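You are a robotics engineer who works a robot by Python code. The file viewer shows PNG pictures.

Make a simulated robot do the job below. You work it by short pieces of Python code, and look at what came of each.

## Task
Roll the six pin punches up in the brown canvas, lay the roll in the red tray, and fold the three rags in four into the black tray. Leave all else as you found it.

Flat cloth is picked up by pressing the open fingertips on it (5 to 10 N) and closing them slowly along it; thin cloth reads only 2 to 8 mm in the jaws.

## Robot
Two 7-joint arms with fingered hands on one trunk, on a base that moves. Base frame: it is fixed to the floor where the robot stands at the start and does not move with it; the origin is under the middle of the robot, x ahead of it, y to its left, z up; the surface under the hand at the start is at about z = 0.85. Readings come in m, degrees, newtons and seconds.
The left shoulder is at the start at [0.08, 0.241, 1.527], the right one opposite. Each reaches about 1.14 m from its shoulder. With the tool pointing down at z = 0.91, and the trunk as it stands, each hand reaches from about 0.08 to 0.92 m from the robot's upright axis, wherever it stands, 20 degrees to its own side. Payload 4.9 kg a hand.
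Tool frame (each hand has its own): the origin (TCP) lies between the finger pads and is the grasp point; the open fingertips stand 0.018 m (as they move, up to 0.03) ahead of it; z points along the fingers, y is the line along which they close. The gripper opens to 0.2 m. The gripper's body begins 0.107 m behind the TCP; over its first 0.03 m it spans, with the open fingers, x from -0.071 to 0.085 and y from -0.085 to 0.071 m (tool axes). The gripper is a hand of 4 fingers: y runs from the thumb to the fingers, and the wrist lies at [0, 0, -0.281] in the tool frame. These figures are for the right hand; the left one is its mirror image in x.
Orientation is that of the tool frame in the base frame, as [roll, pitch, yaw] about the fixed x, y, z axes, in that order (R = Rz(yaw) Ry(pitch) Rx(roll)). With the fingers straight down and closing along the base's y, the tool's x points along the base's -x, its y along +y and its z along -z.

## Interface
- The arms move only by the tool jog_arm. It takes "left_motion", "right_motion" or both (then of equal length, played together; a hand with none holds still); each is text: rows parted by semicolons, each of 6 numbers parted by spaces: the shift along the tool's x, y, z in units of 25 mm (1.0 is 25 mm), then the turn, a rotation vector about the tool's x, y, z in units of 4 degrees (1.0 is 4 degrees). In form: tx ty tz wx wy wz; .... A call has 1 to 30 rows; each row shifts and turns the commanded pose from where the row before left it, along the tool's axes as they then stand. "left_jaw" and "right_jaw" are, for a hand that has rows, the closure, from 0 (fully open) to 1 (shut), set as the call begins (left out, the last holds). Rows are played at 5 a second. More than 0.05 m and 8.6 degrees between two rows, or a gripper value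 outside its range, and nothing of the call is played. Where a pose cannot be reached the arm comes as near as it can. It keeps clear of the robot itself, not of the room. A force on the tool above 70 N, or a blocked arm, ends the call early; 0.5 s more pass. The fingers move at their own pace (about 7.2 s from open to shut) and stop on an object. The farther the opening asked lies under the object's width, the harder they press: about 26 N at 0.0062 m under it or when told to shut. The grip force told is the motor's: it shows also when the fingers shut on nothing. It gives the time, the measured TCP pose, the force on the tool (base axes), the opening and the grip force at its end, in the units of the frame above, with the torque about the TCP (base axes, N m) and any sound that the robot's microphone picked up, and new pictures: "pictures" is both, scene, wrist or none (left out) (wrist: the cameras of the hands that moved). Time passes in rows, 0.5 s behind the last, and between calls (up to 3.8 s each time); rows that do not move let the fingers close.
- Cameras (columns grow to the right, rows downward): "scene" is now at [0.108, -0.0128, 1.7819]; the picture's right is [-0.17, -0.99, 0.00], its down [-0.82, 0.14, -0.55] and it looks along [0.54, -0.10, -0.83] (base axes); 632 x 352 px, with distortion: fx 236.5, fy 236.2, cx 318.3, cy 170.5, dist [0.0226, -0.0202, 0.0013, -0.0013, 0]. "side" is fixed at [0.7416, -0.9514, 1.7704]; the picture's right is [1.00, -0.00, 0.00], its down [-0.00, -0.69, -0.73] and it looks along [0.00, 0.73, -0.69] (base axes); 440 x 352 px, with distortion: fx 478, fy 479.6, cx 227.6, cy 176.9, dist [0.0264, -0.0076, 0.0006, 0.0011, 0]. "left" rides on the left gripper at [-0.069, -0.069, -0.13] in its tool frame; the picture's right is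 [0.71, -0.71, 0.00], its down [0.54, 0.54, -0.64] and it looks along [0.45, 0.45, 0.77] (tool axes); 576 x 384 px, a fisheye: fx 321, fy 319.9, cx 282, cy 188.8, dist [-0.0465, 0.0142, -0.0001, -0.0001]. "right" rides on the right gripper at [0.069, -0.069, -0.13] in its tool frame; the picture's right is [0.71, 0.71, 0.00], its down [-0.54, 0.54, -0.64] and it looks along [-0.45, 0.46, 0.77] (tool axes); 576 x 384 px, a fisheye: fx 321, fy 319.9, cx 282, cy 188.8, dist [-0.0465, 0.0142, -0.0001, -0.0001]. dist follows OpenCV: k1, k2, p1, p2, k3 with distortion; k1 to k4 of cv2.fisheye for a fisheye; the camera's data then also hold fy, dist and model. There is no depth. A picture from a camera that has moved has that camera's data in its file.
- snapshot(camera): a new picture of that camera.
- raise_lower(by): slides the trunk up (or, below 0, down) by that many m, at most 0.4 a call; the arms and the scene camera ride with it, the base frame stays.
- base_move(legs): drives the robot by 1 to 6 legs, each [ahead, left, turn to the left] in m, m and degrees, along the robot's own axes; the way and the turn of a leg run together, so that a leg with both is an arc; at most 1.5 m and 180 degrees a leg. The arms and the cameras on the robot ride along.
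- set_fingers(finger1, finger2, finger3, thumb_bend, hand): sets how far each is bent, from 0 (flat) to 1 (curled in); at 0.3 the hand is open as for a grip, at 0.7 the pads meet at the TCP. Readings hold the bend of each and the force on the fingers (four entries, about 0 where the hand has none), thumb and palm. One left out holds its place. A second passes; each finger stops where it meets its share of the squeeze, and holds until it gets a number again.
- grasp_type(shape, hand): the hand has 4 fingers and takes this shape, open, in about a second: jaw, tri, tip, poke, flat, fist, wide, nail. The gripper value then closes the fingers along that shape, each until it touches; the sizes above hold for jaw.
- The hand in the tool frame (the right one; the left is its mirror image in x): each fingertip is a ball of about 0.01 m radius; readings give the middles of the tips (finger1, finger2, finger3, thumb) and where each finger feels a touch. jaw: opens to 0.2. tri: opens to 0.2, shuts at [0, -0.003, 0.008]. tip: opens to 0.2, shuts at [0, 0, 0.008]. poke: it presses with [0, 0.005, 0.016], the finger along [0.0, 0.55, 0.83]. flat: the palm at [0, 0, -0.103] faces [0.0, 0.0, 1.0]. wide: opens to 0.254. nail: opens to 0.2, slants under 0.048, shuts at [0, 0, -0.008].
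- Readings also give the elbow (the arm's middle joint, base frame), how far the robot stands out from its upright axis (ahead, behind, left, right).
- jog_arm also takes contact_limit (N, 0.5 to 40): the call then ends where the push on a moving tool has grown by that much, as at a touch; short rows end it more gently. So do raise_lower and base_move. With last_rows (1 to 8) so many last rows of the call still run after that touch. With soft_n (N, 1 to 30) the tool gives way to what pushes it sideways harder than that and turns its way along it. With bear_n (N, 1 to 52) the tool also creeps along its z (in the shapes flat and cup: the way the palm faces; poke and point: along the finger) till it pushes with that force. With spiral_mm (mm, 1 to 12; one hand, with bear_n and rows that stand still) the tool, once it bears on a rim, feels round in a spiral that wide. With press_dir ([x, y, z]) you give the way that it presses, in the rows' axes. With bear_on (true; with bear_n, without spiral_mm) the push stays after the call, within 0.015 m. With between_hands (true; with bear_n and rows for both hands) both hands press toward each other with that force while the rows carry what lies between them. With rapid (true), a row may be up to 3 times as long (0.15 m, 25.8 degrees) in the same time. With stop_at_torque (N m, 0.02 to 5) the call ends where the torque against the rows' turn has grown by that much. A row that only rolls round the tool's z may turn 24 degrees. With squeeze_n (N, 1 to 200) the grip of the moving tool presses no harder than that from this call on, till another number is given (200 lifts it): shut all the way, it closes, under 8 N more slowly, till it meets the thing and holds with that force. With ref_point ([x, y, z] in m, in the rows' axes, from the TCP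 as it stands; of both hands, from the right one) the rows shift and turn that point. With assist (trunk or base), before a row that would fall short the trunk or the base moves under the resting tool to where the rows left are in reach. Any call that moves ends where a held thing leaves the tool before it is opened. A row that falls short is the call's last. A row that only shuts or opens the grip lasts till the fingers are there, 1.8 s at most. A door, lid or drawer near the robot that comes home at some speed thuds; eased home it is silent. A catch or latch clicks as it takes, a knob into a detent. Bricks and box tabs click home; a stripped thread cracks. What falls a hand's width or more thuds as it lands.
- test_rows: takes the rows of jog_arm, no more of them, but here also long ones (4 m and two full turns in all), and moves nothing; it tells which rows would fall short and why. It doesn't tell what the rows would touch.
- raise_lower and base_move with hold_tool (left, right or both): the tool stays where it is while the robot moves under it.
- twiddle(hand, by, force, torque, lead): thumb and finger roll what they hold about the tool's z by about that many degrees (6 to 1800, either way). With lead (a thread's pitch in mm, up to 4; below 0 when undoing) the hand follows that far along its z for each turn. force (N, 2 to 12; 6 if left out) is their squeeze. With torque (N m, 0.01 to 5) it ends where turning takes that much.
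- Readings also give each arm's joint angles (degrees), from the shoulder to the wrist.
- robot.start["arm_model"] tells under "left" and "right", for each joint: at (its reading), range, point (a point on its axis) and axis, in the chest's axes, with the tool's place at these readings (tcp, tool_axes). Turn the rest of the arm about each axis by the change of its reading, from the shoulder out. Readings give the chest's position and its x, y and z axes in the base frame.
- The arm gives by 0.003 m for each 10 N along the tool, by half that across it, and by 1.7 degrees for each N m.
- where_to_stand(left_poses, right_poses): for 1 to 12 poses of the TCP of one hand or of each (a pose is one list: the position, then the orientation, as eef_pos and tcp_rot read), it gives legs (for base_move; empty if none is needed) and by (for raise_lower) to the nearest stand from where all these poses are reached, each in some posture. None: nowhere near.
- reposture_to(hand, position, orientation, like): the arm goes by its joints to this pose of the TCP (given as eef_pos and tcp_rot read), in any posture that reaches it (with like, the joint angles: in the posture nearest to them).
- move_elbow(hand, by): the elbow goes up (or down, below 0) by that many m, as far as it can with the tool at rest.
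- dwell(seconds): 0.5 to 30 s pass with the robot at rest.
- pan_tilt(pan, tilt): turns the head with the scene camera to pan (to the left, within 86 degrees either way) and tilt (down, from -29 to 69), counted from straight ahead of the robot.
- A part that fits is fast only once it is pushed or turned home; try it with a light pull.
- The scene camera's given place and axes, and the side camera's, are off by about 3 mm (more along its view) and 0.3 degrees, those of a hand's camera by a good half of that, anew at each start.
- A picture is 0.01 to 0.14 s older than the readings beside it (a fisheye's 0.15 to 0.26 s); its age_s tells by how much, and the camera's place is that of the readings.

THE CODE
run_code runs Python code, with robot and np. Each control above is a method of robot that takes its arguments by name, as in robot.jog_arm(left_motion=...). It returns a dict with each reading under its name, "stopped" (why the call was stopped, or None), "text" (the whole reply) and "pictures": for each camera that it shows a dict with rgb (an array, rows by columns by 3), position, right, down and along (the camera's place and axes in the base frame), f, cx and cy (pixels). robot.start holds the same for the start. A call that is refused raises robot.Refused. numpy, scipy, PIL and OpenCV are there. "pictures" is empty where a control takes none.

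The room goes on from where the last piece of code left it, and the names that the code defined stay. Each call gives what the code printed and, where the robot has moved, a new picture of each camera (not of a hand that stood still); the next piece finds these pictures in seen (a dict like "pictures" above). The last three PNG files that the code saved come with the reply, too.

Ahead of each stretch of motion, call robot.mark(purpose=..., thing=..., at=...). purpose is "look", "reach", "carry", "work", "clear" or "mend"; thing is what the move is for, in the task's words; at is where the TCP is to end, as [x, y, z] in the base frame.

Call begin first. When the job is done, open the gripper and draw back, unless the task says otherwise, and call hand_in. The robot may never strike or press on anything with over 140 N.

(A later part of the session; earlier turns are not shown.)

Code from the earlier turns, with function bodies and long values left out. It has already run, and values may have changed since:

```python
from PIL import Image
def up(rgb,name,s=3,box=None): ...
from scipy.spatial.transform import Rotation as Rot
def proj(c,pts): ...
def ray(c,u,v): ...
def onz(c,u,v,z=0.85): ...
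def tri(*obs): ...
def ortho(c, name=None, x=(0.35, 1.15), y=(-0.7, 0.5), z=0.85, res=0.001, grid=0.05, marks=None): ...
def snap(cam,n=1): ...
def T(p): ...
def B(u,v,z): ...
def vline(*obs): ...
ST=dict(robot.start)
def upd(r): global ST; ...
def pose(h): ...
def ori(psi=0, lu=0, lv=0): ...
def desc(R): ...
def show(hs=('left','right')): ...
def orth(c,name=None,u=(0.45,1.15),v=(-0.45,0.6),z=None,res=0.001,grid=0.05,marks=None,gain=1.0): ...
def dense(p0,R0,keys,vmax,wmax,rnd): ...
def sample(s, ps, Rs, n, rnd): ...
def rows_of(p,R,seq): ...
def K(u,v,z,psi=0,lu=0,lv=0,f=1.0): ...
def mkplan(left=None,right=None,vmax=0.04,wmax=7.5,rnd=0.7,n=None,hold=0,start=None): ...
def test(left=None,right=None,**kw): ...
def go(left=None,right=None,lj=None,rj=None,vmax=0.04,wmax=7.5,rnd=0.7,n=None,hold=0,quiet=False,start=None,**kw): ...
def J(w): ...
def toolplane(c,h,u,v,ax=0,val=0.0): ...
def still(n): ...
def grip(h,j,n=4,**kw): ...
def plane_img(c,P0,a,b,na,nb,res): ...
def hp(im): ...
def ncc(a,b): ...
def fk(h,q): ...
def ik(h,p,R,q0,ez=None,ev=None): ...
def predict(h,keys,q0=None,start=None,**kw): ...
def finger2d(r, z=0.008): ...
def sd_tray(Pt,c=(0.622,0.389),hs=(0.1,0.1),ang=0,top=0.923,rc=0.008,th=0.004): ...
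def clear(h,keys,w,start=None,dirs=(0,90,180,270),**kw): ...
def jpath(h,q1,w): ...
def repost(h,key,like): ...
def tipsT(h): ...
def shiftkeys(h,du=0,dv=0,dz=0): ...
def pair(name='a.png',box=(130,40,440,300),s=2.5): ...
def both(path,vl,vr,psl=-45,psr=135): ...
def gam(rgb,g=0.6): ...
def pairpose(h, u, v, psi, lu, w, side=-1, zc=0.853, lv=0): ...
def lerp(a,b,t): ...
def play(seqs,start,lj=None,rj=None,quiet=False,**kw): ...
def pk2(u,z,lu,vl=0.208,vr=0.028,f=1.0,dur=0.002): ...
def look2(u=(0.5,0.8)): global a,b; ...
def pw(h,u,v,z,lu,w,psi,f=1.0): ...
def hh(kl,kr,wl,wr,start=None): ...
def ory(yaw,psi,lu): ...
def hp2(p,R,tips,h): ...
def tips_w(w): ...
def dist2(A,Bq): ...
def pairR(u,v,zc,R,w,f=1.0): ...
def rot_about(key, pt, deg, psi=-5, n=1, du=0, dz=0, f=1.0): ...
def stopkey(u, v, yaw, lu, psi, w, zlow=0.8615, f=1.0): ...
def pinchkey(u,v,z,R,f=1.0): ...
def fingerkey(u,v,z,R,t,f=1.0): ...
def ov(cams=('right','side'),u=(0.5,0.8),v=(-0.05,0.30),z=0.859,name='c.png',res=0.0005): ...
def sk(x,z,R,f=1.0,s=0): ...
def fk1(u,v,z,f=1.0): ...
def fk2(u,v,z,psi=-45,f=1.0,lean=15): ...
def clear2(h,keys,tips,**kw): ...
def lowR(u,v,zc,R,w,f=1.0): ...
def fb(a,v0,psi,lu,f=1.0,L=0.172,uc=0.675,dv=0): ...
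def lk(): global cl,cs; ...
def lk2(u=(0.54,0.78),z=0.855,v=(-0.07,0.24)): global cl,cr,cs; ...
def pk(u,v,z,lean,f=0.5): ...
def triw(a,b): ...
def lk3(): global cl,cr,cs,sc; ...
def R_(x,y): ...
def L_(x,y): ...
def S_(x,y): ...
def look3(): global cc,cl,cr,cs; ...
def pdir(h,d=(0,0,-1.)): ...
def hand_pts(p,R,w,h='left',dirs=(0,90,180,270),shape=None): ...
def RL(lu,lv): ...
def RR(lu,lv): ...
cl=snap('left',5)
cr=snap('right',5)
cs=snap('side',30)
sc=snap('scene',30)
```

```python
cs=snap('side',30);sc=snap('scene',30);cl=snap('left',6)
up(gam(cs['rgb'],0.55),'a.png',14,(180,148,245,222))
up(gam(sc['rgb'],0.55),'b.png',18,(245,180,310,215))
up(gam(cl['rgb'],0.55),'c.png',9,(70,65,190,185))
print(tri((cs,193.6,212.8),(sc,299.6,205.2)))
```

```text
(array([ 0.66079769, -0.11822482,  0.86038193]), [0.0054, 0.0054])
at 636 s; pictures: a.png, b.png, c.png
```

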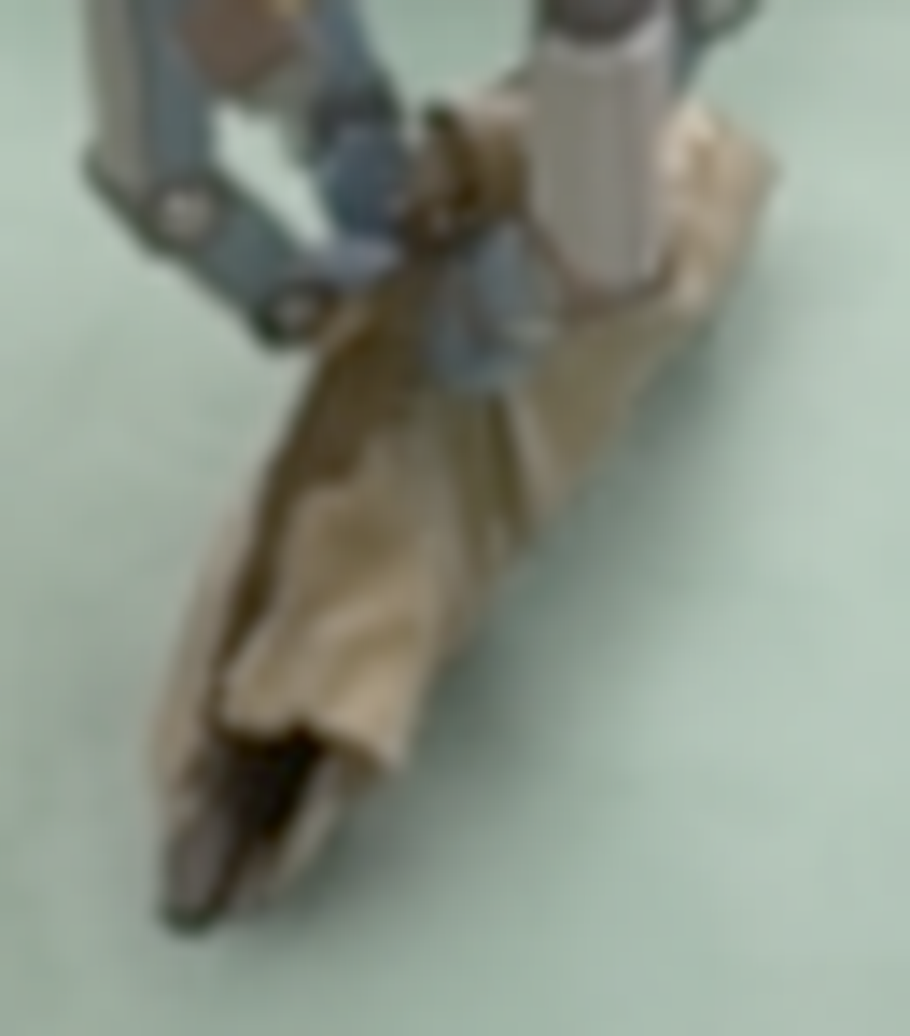

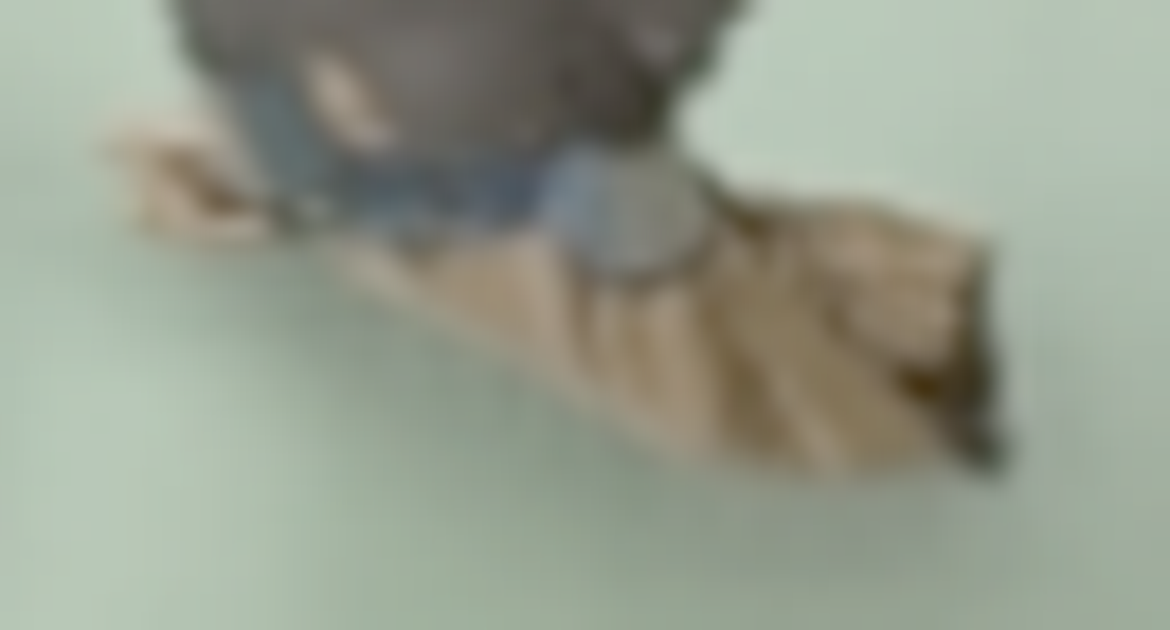

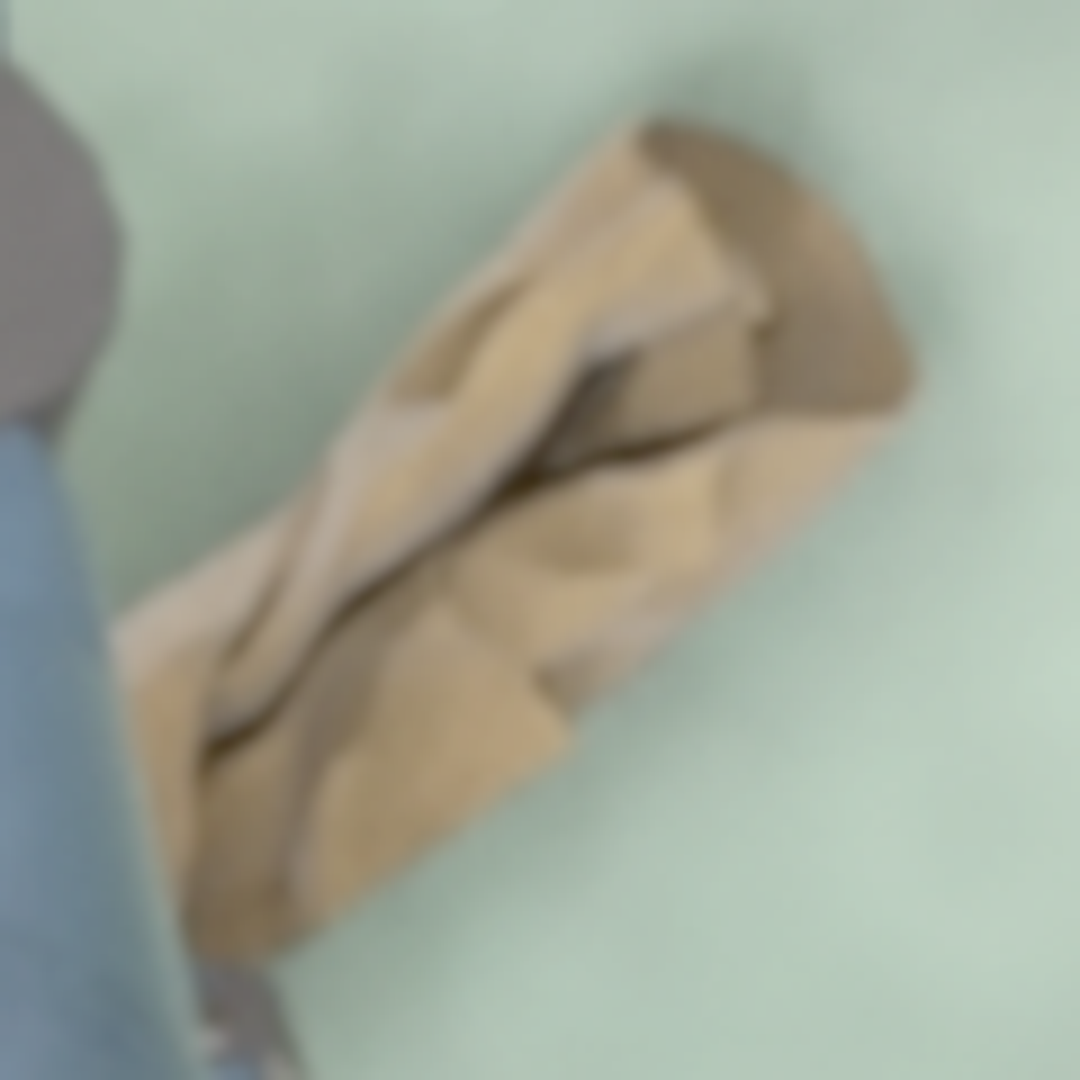

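```python
r=go(right=[K(0.699,0.096,0.946,132)],n=8,hold=3)
print(ST['right_mean force'],ST['right_torque'])
cs=snap('side',30);sc=snap('scene',30);cl=snap('left',6)
up(gam(cs['rgb'],0.55),'a.png',14,(180,148,245,222))
up(gam(sc['rgb'],0.55),'b.png',18,(245,180,310,215))
up(gam(cl['rgb'],0.55),'c.png',9,(70,65,190,185))
```

```text
t 638.5 stopped None
right uvz [0.6992 0.0962 0.9466] psi,lu,lv [132.3  -0.2  -0.4] F [0.2, 3.5, -8.6] w 0.0198 grip 26.0 ff [0.0, 0.0, 0.1, 0.0, 0.1, 0.0] 
    elbow [ 0.7306 -0.2789  1.416 ] q [12.0, 77.8, -116.0, 90.3, 75.7, -64.2, -29.7]
    err right [0.0002 0.0002 0.0006] 0.54 rows 11
    ["right joints allow a turn about the tool's z of: [240.0, -140.0]", 'stops so far: 1']
[0.29, 3.46, -8.58] [-0.62, -0.07, 0.01]
at 639 s; pictures: scene, right, side, a.png, b.png, c.png
```

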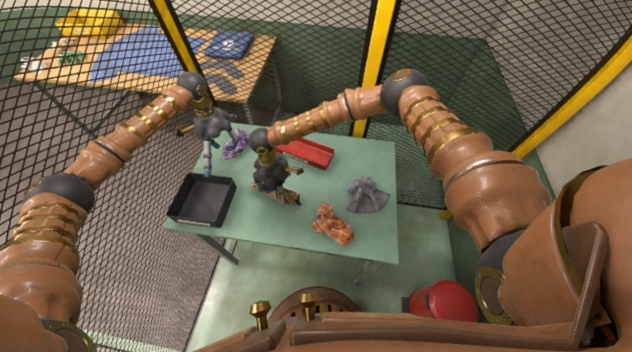

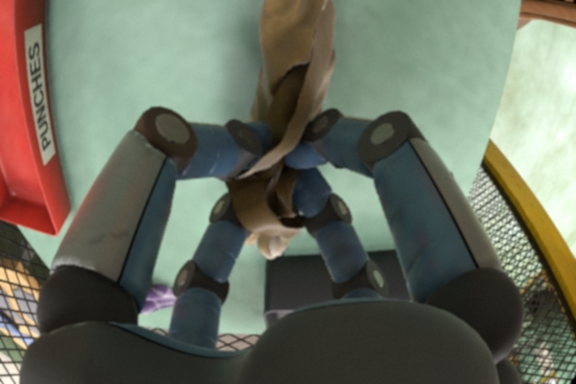

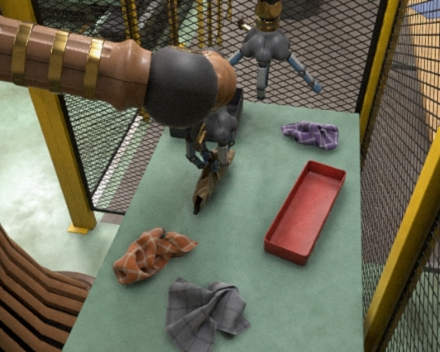

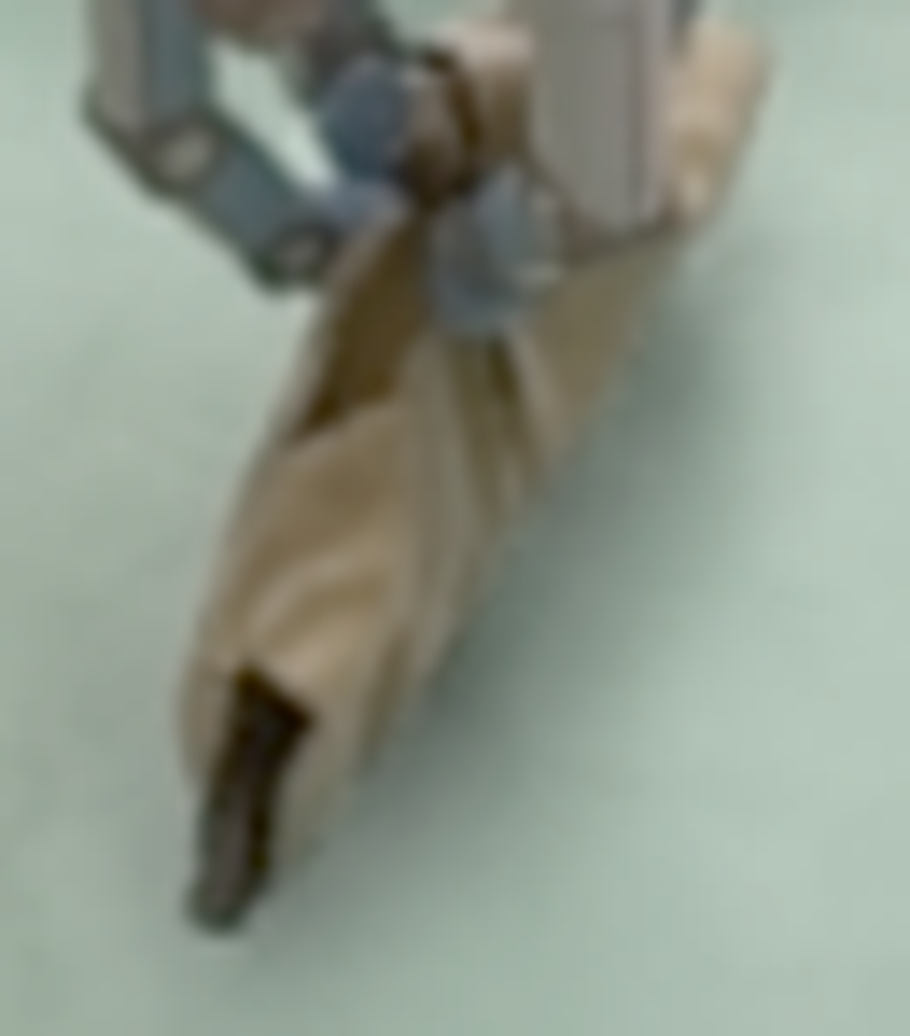

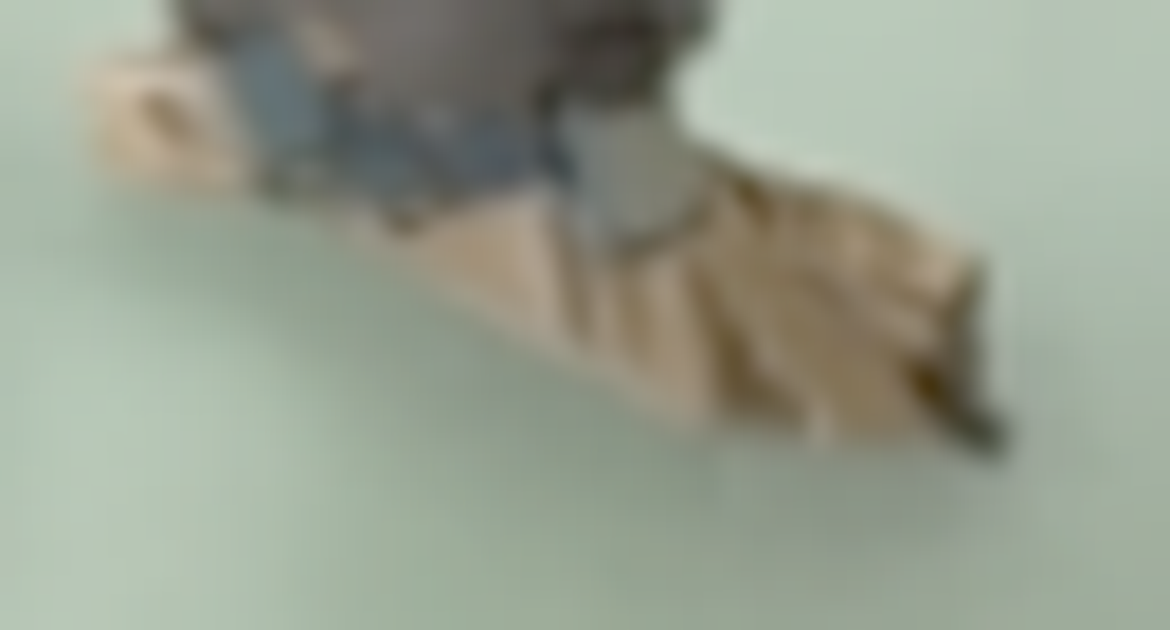

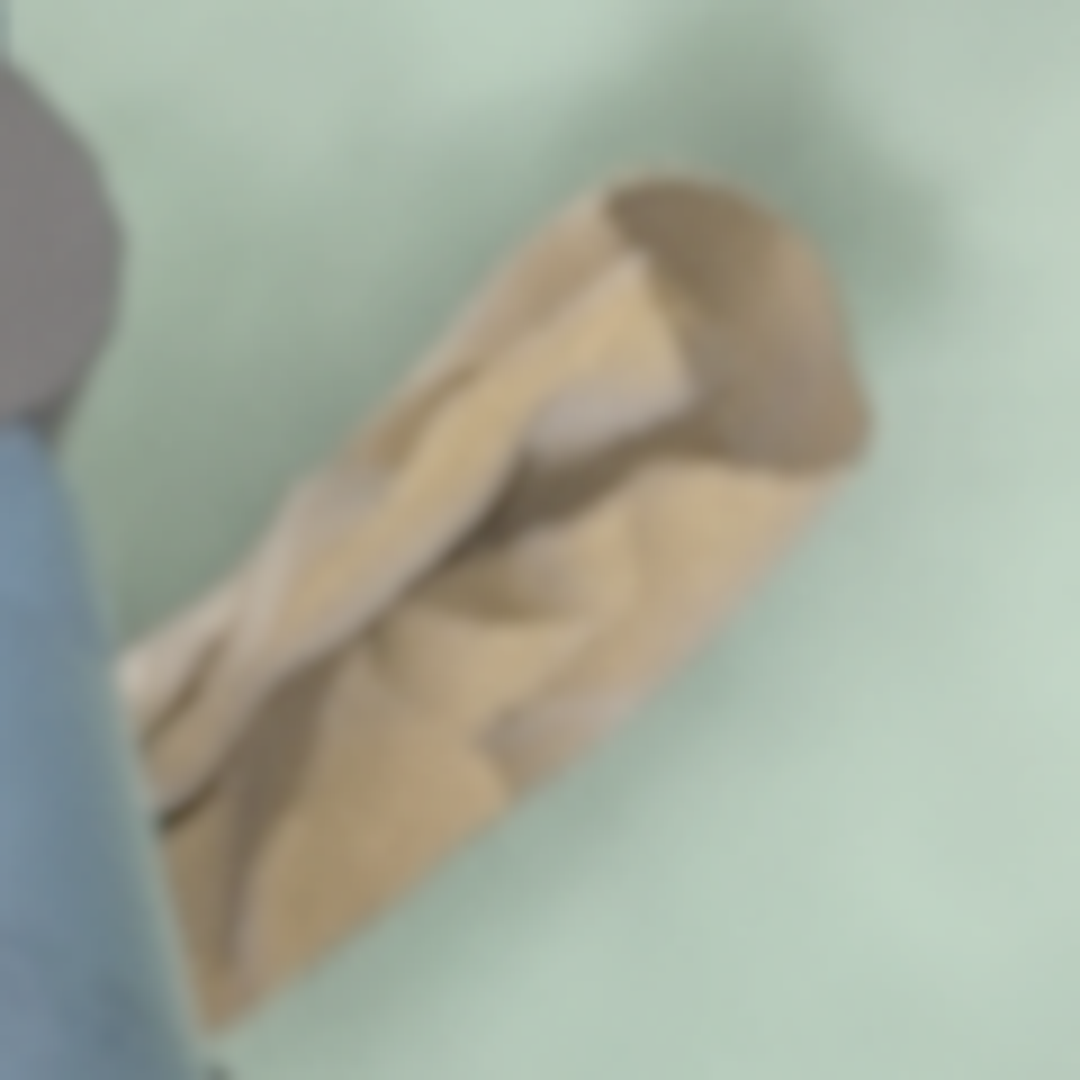

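```python
print(T(tri((cs,195.6,212.8),(sc,299.8,204.3))[0]))
def pk(u,v,z,R,f=1.0,zt=0.0045): return (B(u,v,z)-R.apply([0,0,zt]),R,f)
Rc=ori(132,0,18)
kk=[pk(0.699,0.094,0.948,Rc)]
q=predict('right',kk)
k3=[pk(0.72,0.09,0.995,Rc),pk(0.955,0.035,0.995,Rot.from_euler('z',-10,degrees=True)*Rc),pk(0.955,0.035,0.935,Rot.from_euler('z',-10,degrees=True)*Rc)]
r=test(right=kk+k3);hh(None,kk+k3,0.035,0.0)
```

```text
[0.676  0.0021 0.8605]
right pred elbow v range -0.2647 -0.1831 end [ 0.7028 -0.1831  1.4163] q [  -1.   78. -116.   74.   87.  -80.  -36.] maxerr 0.0
13 rows: right hand would fall short: row 12, 13 (row 12: the arm is stretched; short by 0.027 m and 0.0 degrees; the last pose is in reach with the trunk moved by -0.05 m; with assist the robot looks for a place from which the rows are in reach)
right fingertips at the last pose, as now bent (base frame): [[0.934, -0.141, 0.938], [0.94, -0.126, 0.931], [0.956, -0.133, 0.933], [0.95, -0.151, 0.937]]
hand-hand mm [ 97.  86.  74.  65.  62.  70.  72.  82. 104. 132. 150. 155. 158.]
at 639 s; pictures: scene, side
```

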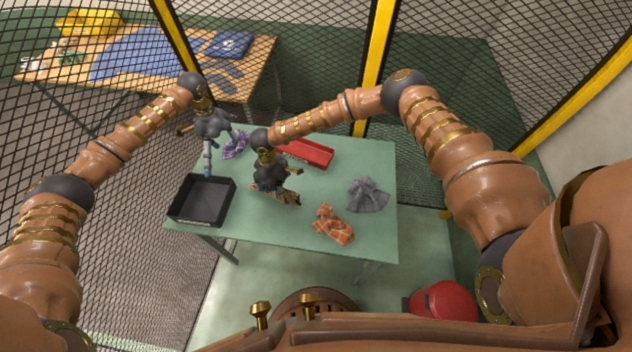

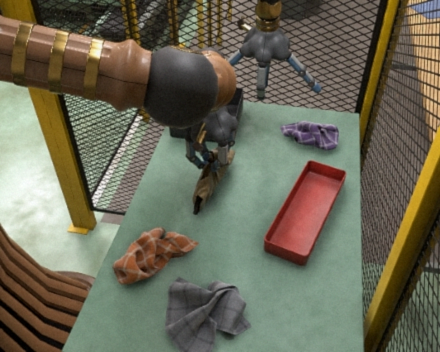

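```python
r=go(right=kk,n=9,hold=3)
print(ST['right_mean force'],ST['right_torque'])
cs=snap('side',30);sc=snap('scene',30);cl=snap('left',6)
up(gam(cs['rgb'],0.55),'a.png',14,(180,148,245,222))
up(gam(sc['rgb'],0.55),'b.png',18,(245,180,310,215))
up(gam(cl['rgb'],0.55),'c.png',9,(70,65,190,185))
```

```text
t 641.3 stopped None
right uvz [0.6989 0.0953 0.9532] psi,lu,lv [1.317e+02 1.000e-01 1.810e+01] F [-1.1, 3.1, -5.9] w 0.0198 grip 26.0 ff [0.1, 0.1, 0.1, 0.0, 0.0, 0.0] 
    elbow [ 0.7038 -0.1872  1.42  ] q [-0.5, 78.2, -115.9, 75.4, 86.4, -80.0, -34.4]
    err right [-0.0001 -0.0001  0.0009] 0.28 rows 12
    ["right joints allow a turn about the tool's z of: [210.0, -130.0]", 'stops so far: 1']
[-1.23, 2.48, -5.8] [-0.52, -0.21, 0.24]
at 641 s; pictures: scene, right, side, a.png, b.png, c.png
```

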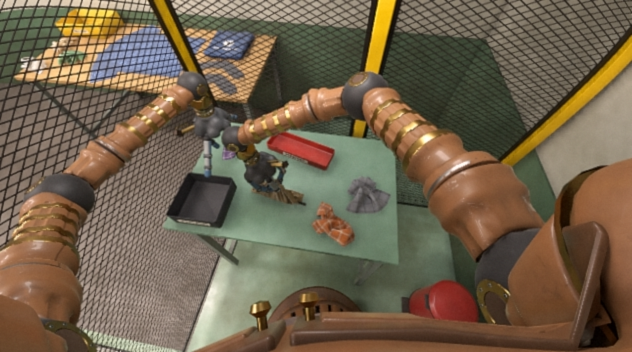

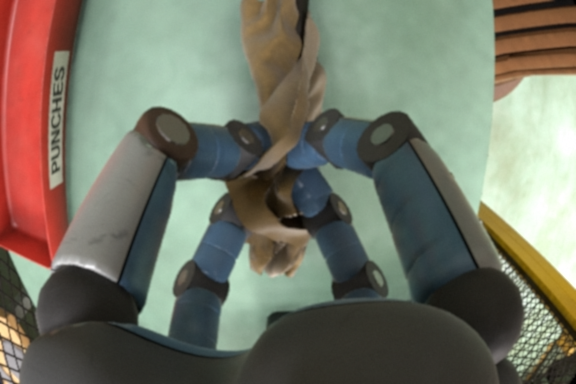

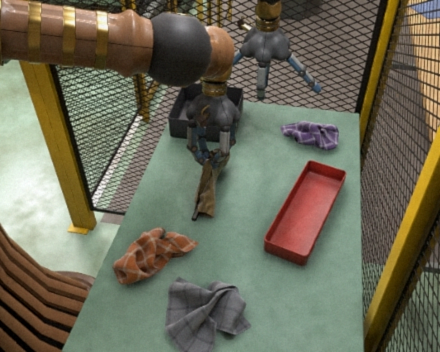

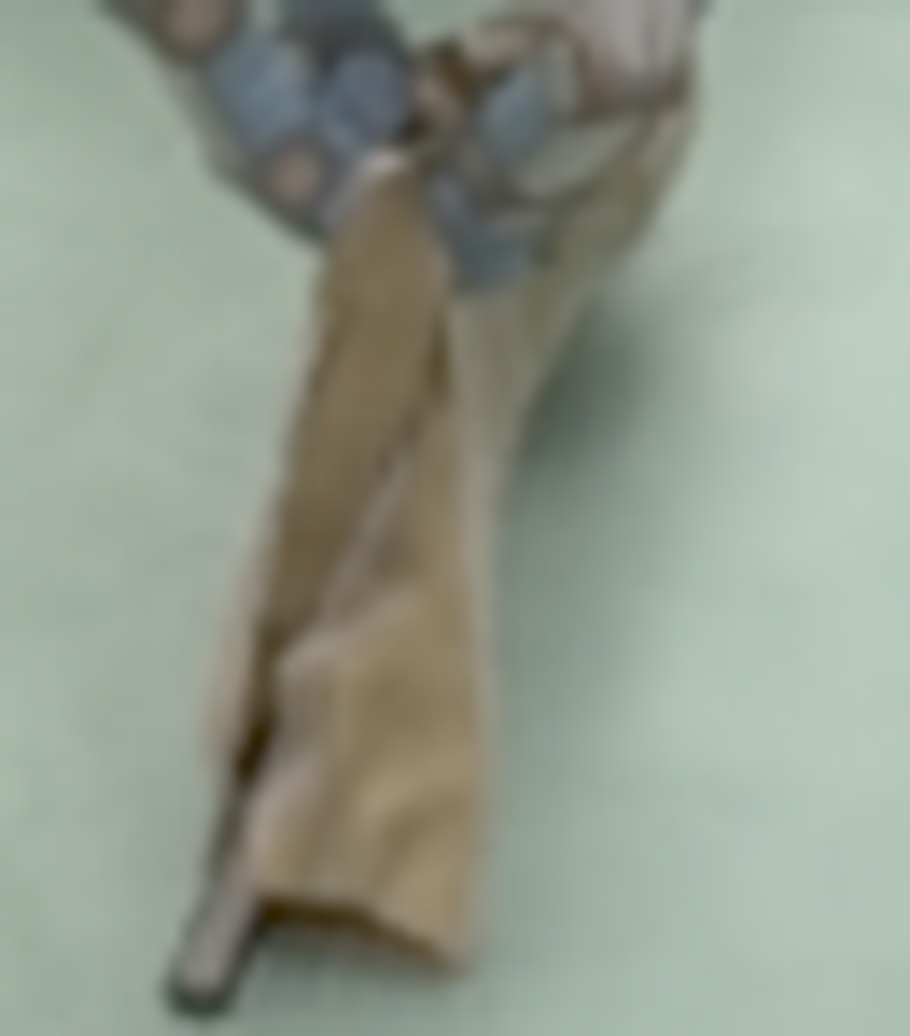

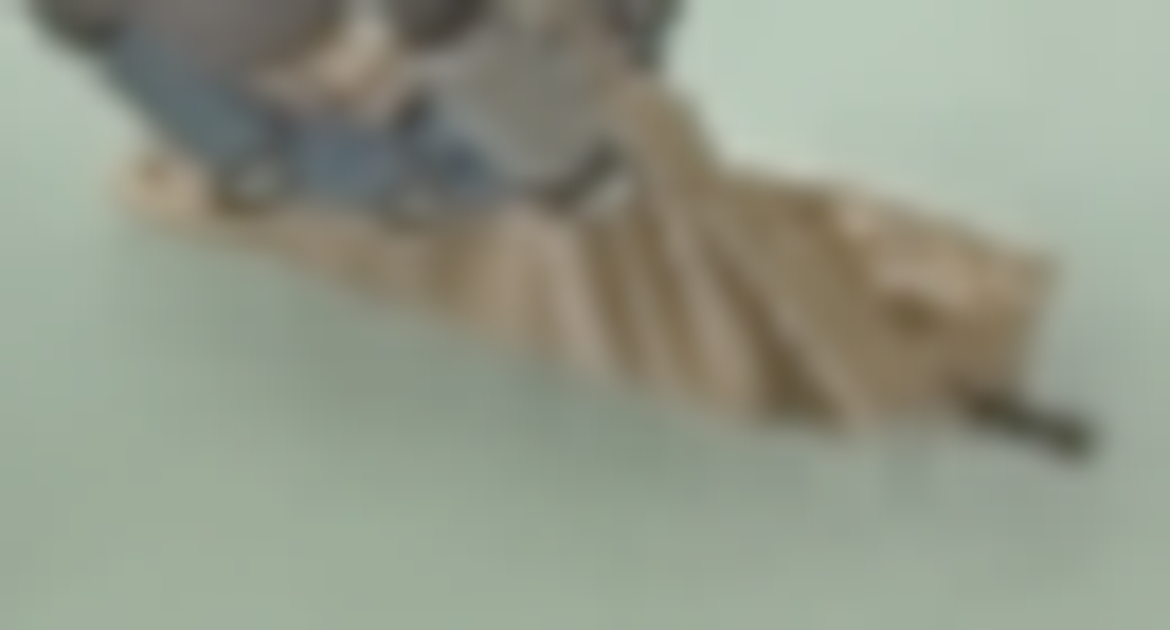

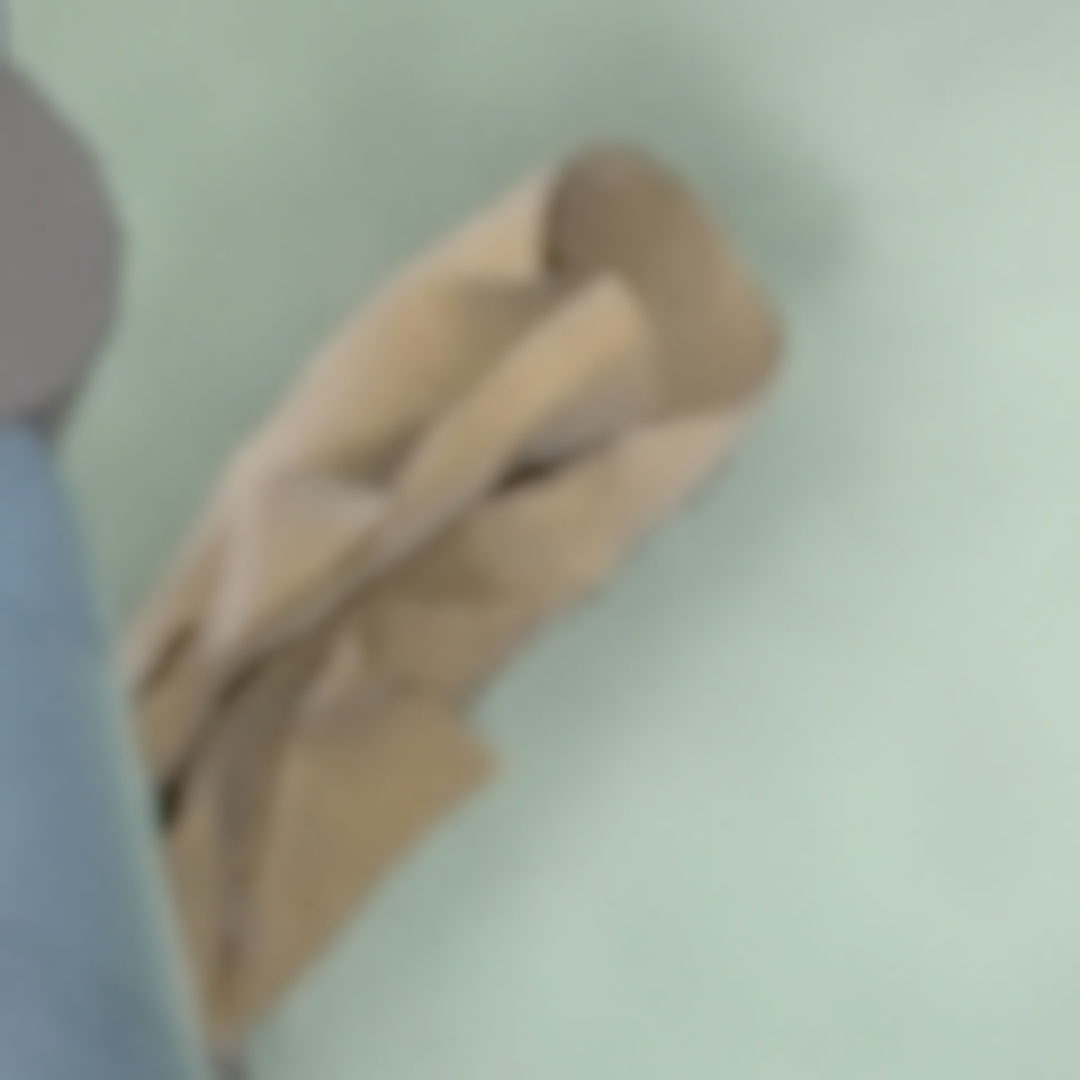

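```python
p,e=tri((cs,194.2,219.0),(sc,305.0,204.2));print(T(p),e)
p,e=tri((cs,212.8,216.8),(sc,303.3,194.8));print('corner',T(p),e)
p,e=tri((cs,199.0,212.0),(sc,299.5,201.5));print('corner2',T(p),e)
p,e=tri((cl,70+610/9,65+145/9),(sc,245+135/18,180+200/18));print('left end',T(p),e)
cr=snap('right',5);up(gam(cr['rgb'],0.55),'a.png',5,(170,0,390,290))
up(gam(cs['rgb'],0.6),'b.png',7,(150,110,270,240))
up(gam(sc['rgb'],0.6),'c.png',12,(235,160,330,225))
```

```text
[ 0.6781 -0.0202  0.8623] [0.0055, 0.0055]
corner [ 0.7223 -0.0044  0.8613] [0.0047, 0.0047]
corner2 [0.6857 0.0045 0.8642] [0.0063, 0.0063]
left end [0.6995 0.2156 0.8836] [0.0026, 0.0026]
at 641 s; pictures: a.png, b.png, c.png
```

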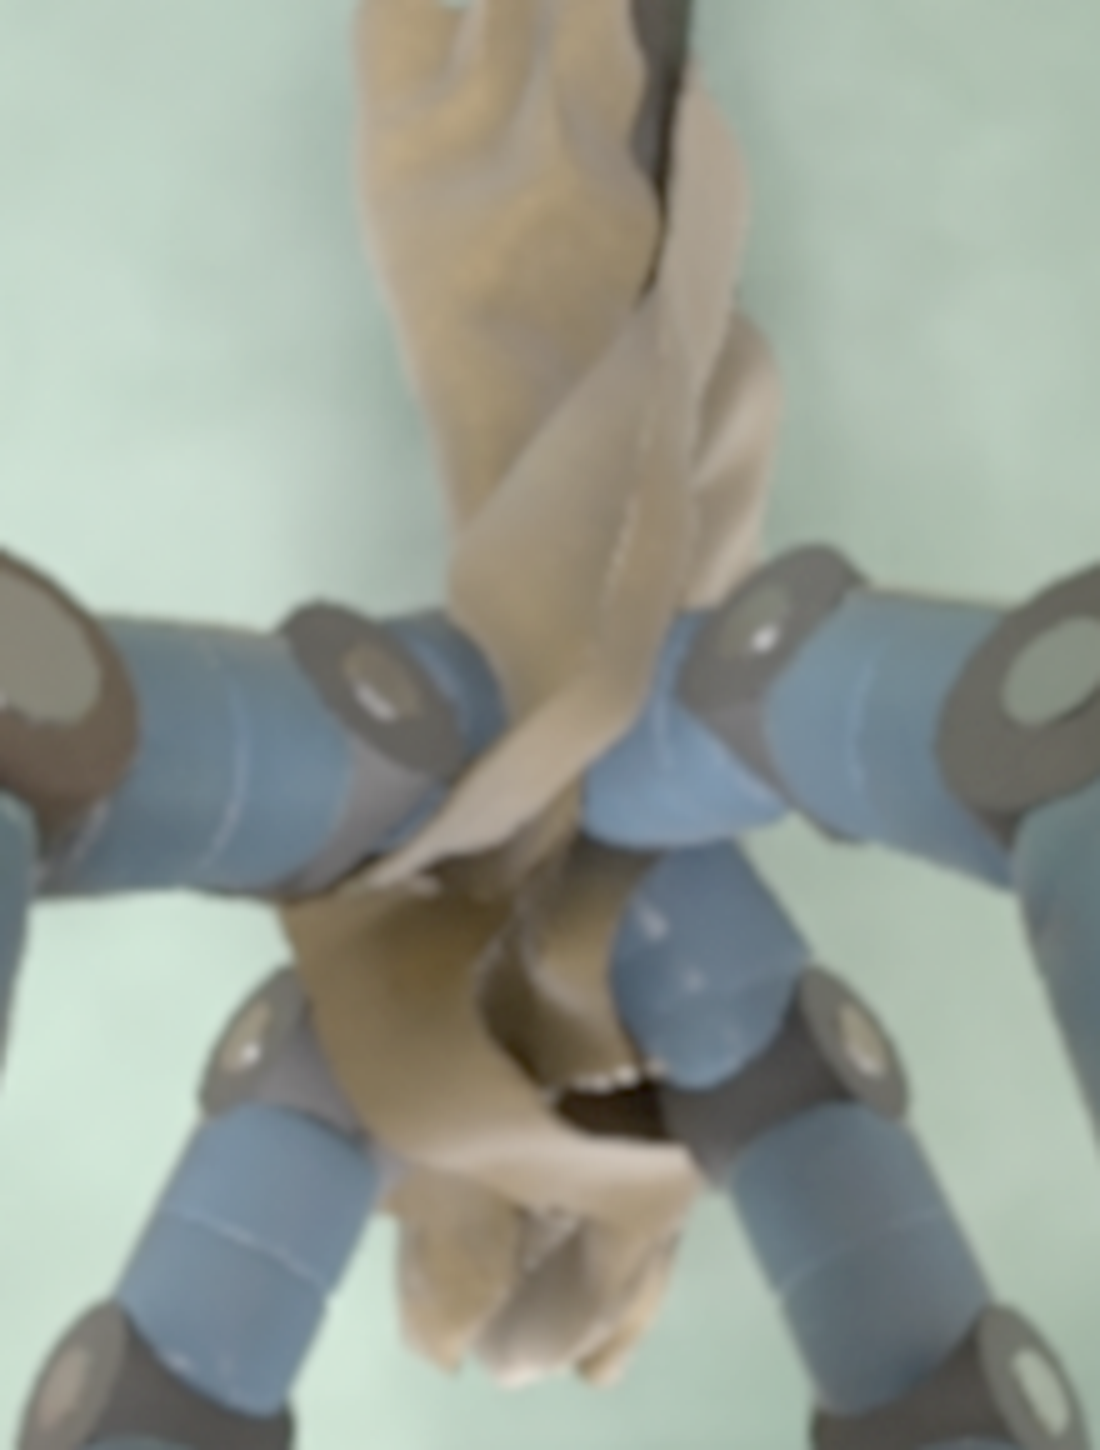

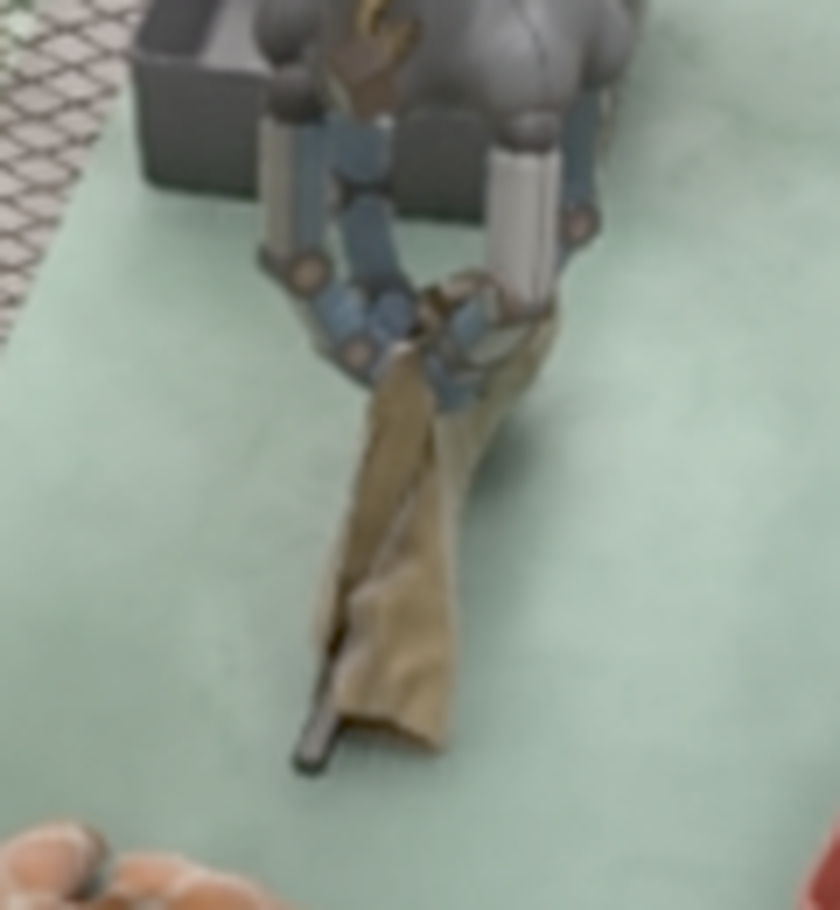

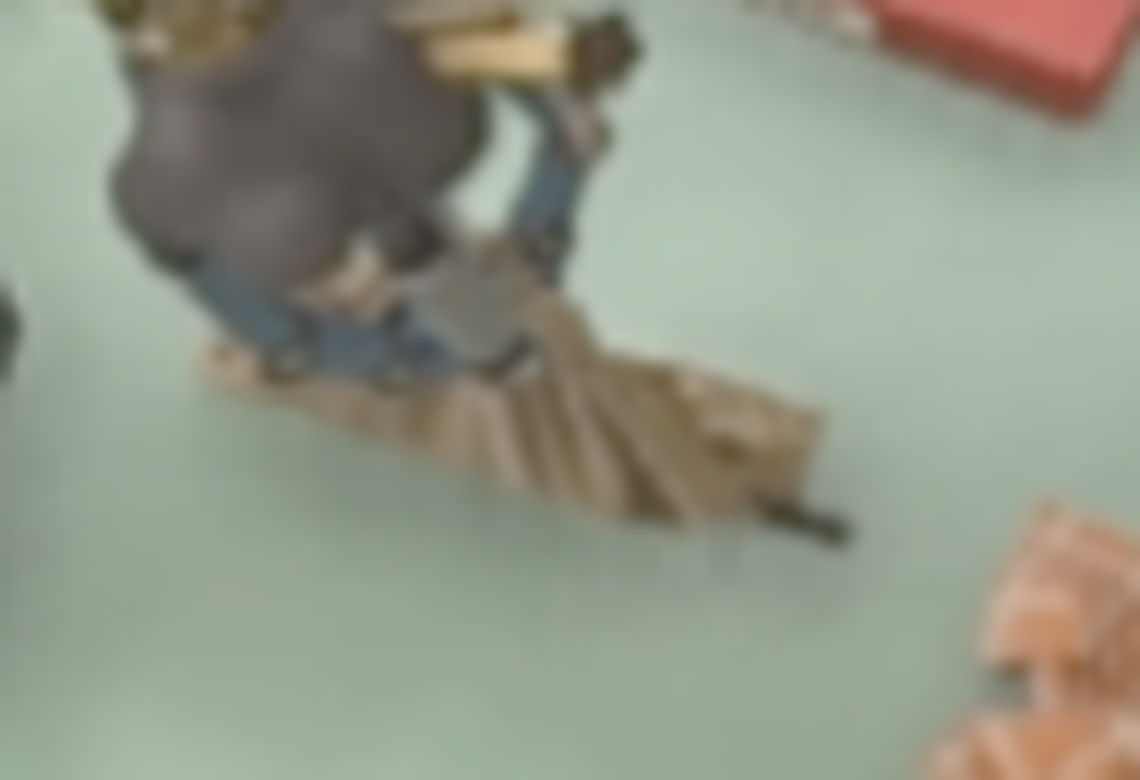

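```python
robot.mark(purpose='mend',thing='canvas roll',at=[float(x) for x in B(0.655,0.088,0.89)])
kk=[pk(0.688,0.091,0.932,ori(132,-12,8)),pk(0.672,0.089,0.912,ori(132,-25,0))]
predict('right',kk);hh(None,kk,0.035,0.0)
r=go(right=kk,vmax=0.006,wmax=3.5,hold=2)
print(ST['right_mean force'])
lk3()
```

```text
right pred elbow v range -0.2149 -0.1891 end [ 0.7115 -0.2133  1.4055] q [   3.   77. -126.   99.   47.  -73.    1.] maxerr 0.0
hand-hand mm [ 78.  93. 114. 137. 157. 162.]
t 644.0 stopped None
right uvz [0.6696 0.089  0.9162] psi,lu,lv [132.  -24.8   0.2] F [0.3, 1.2, 1.0] w 0.0198 grip 26.0 ff [0.0, 0.2, 0.0, 0.0, 0.0, 0.0] 
    elbow [ 0.7111 -0.2052  1.42  ] q [1.3, 79.1, -128.1, 99.3, 48.8, -72.0, 3.6]
    err right [-0.0005 -0.      0.0001] 0.31 rows 13
    ["right joints allow a turn about the tool's z of: [230.0, -190.0]", 'stops so far: 1']
[0.09, 1.11, 1.0]
at 644 s; pictures: scene, right, side, a.png, b.png, c.png
```

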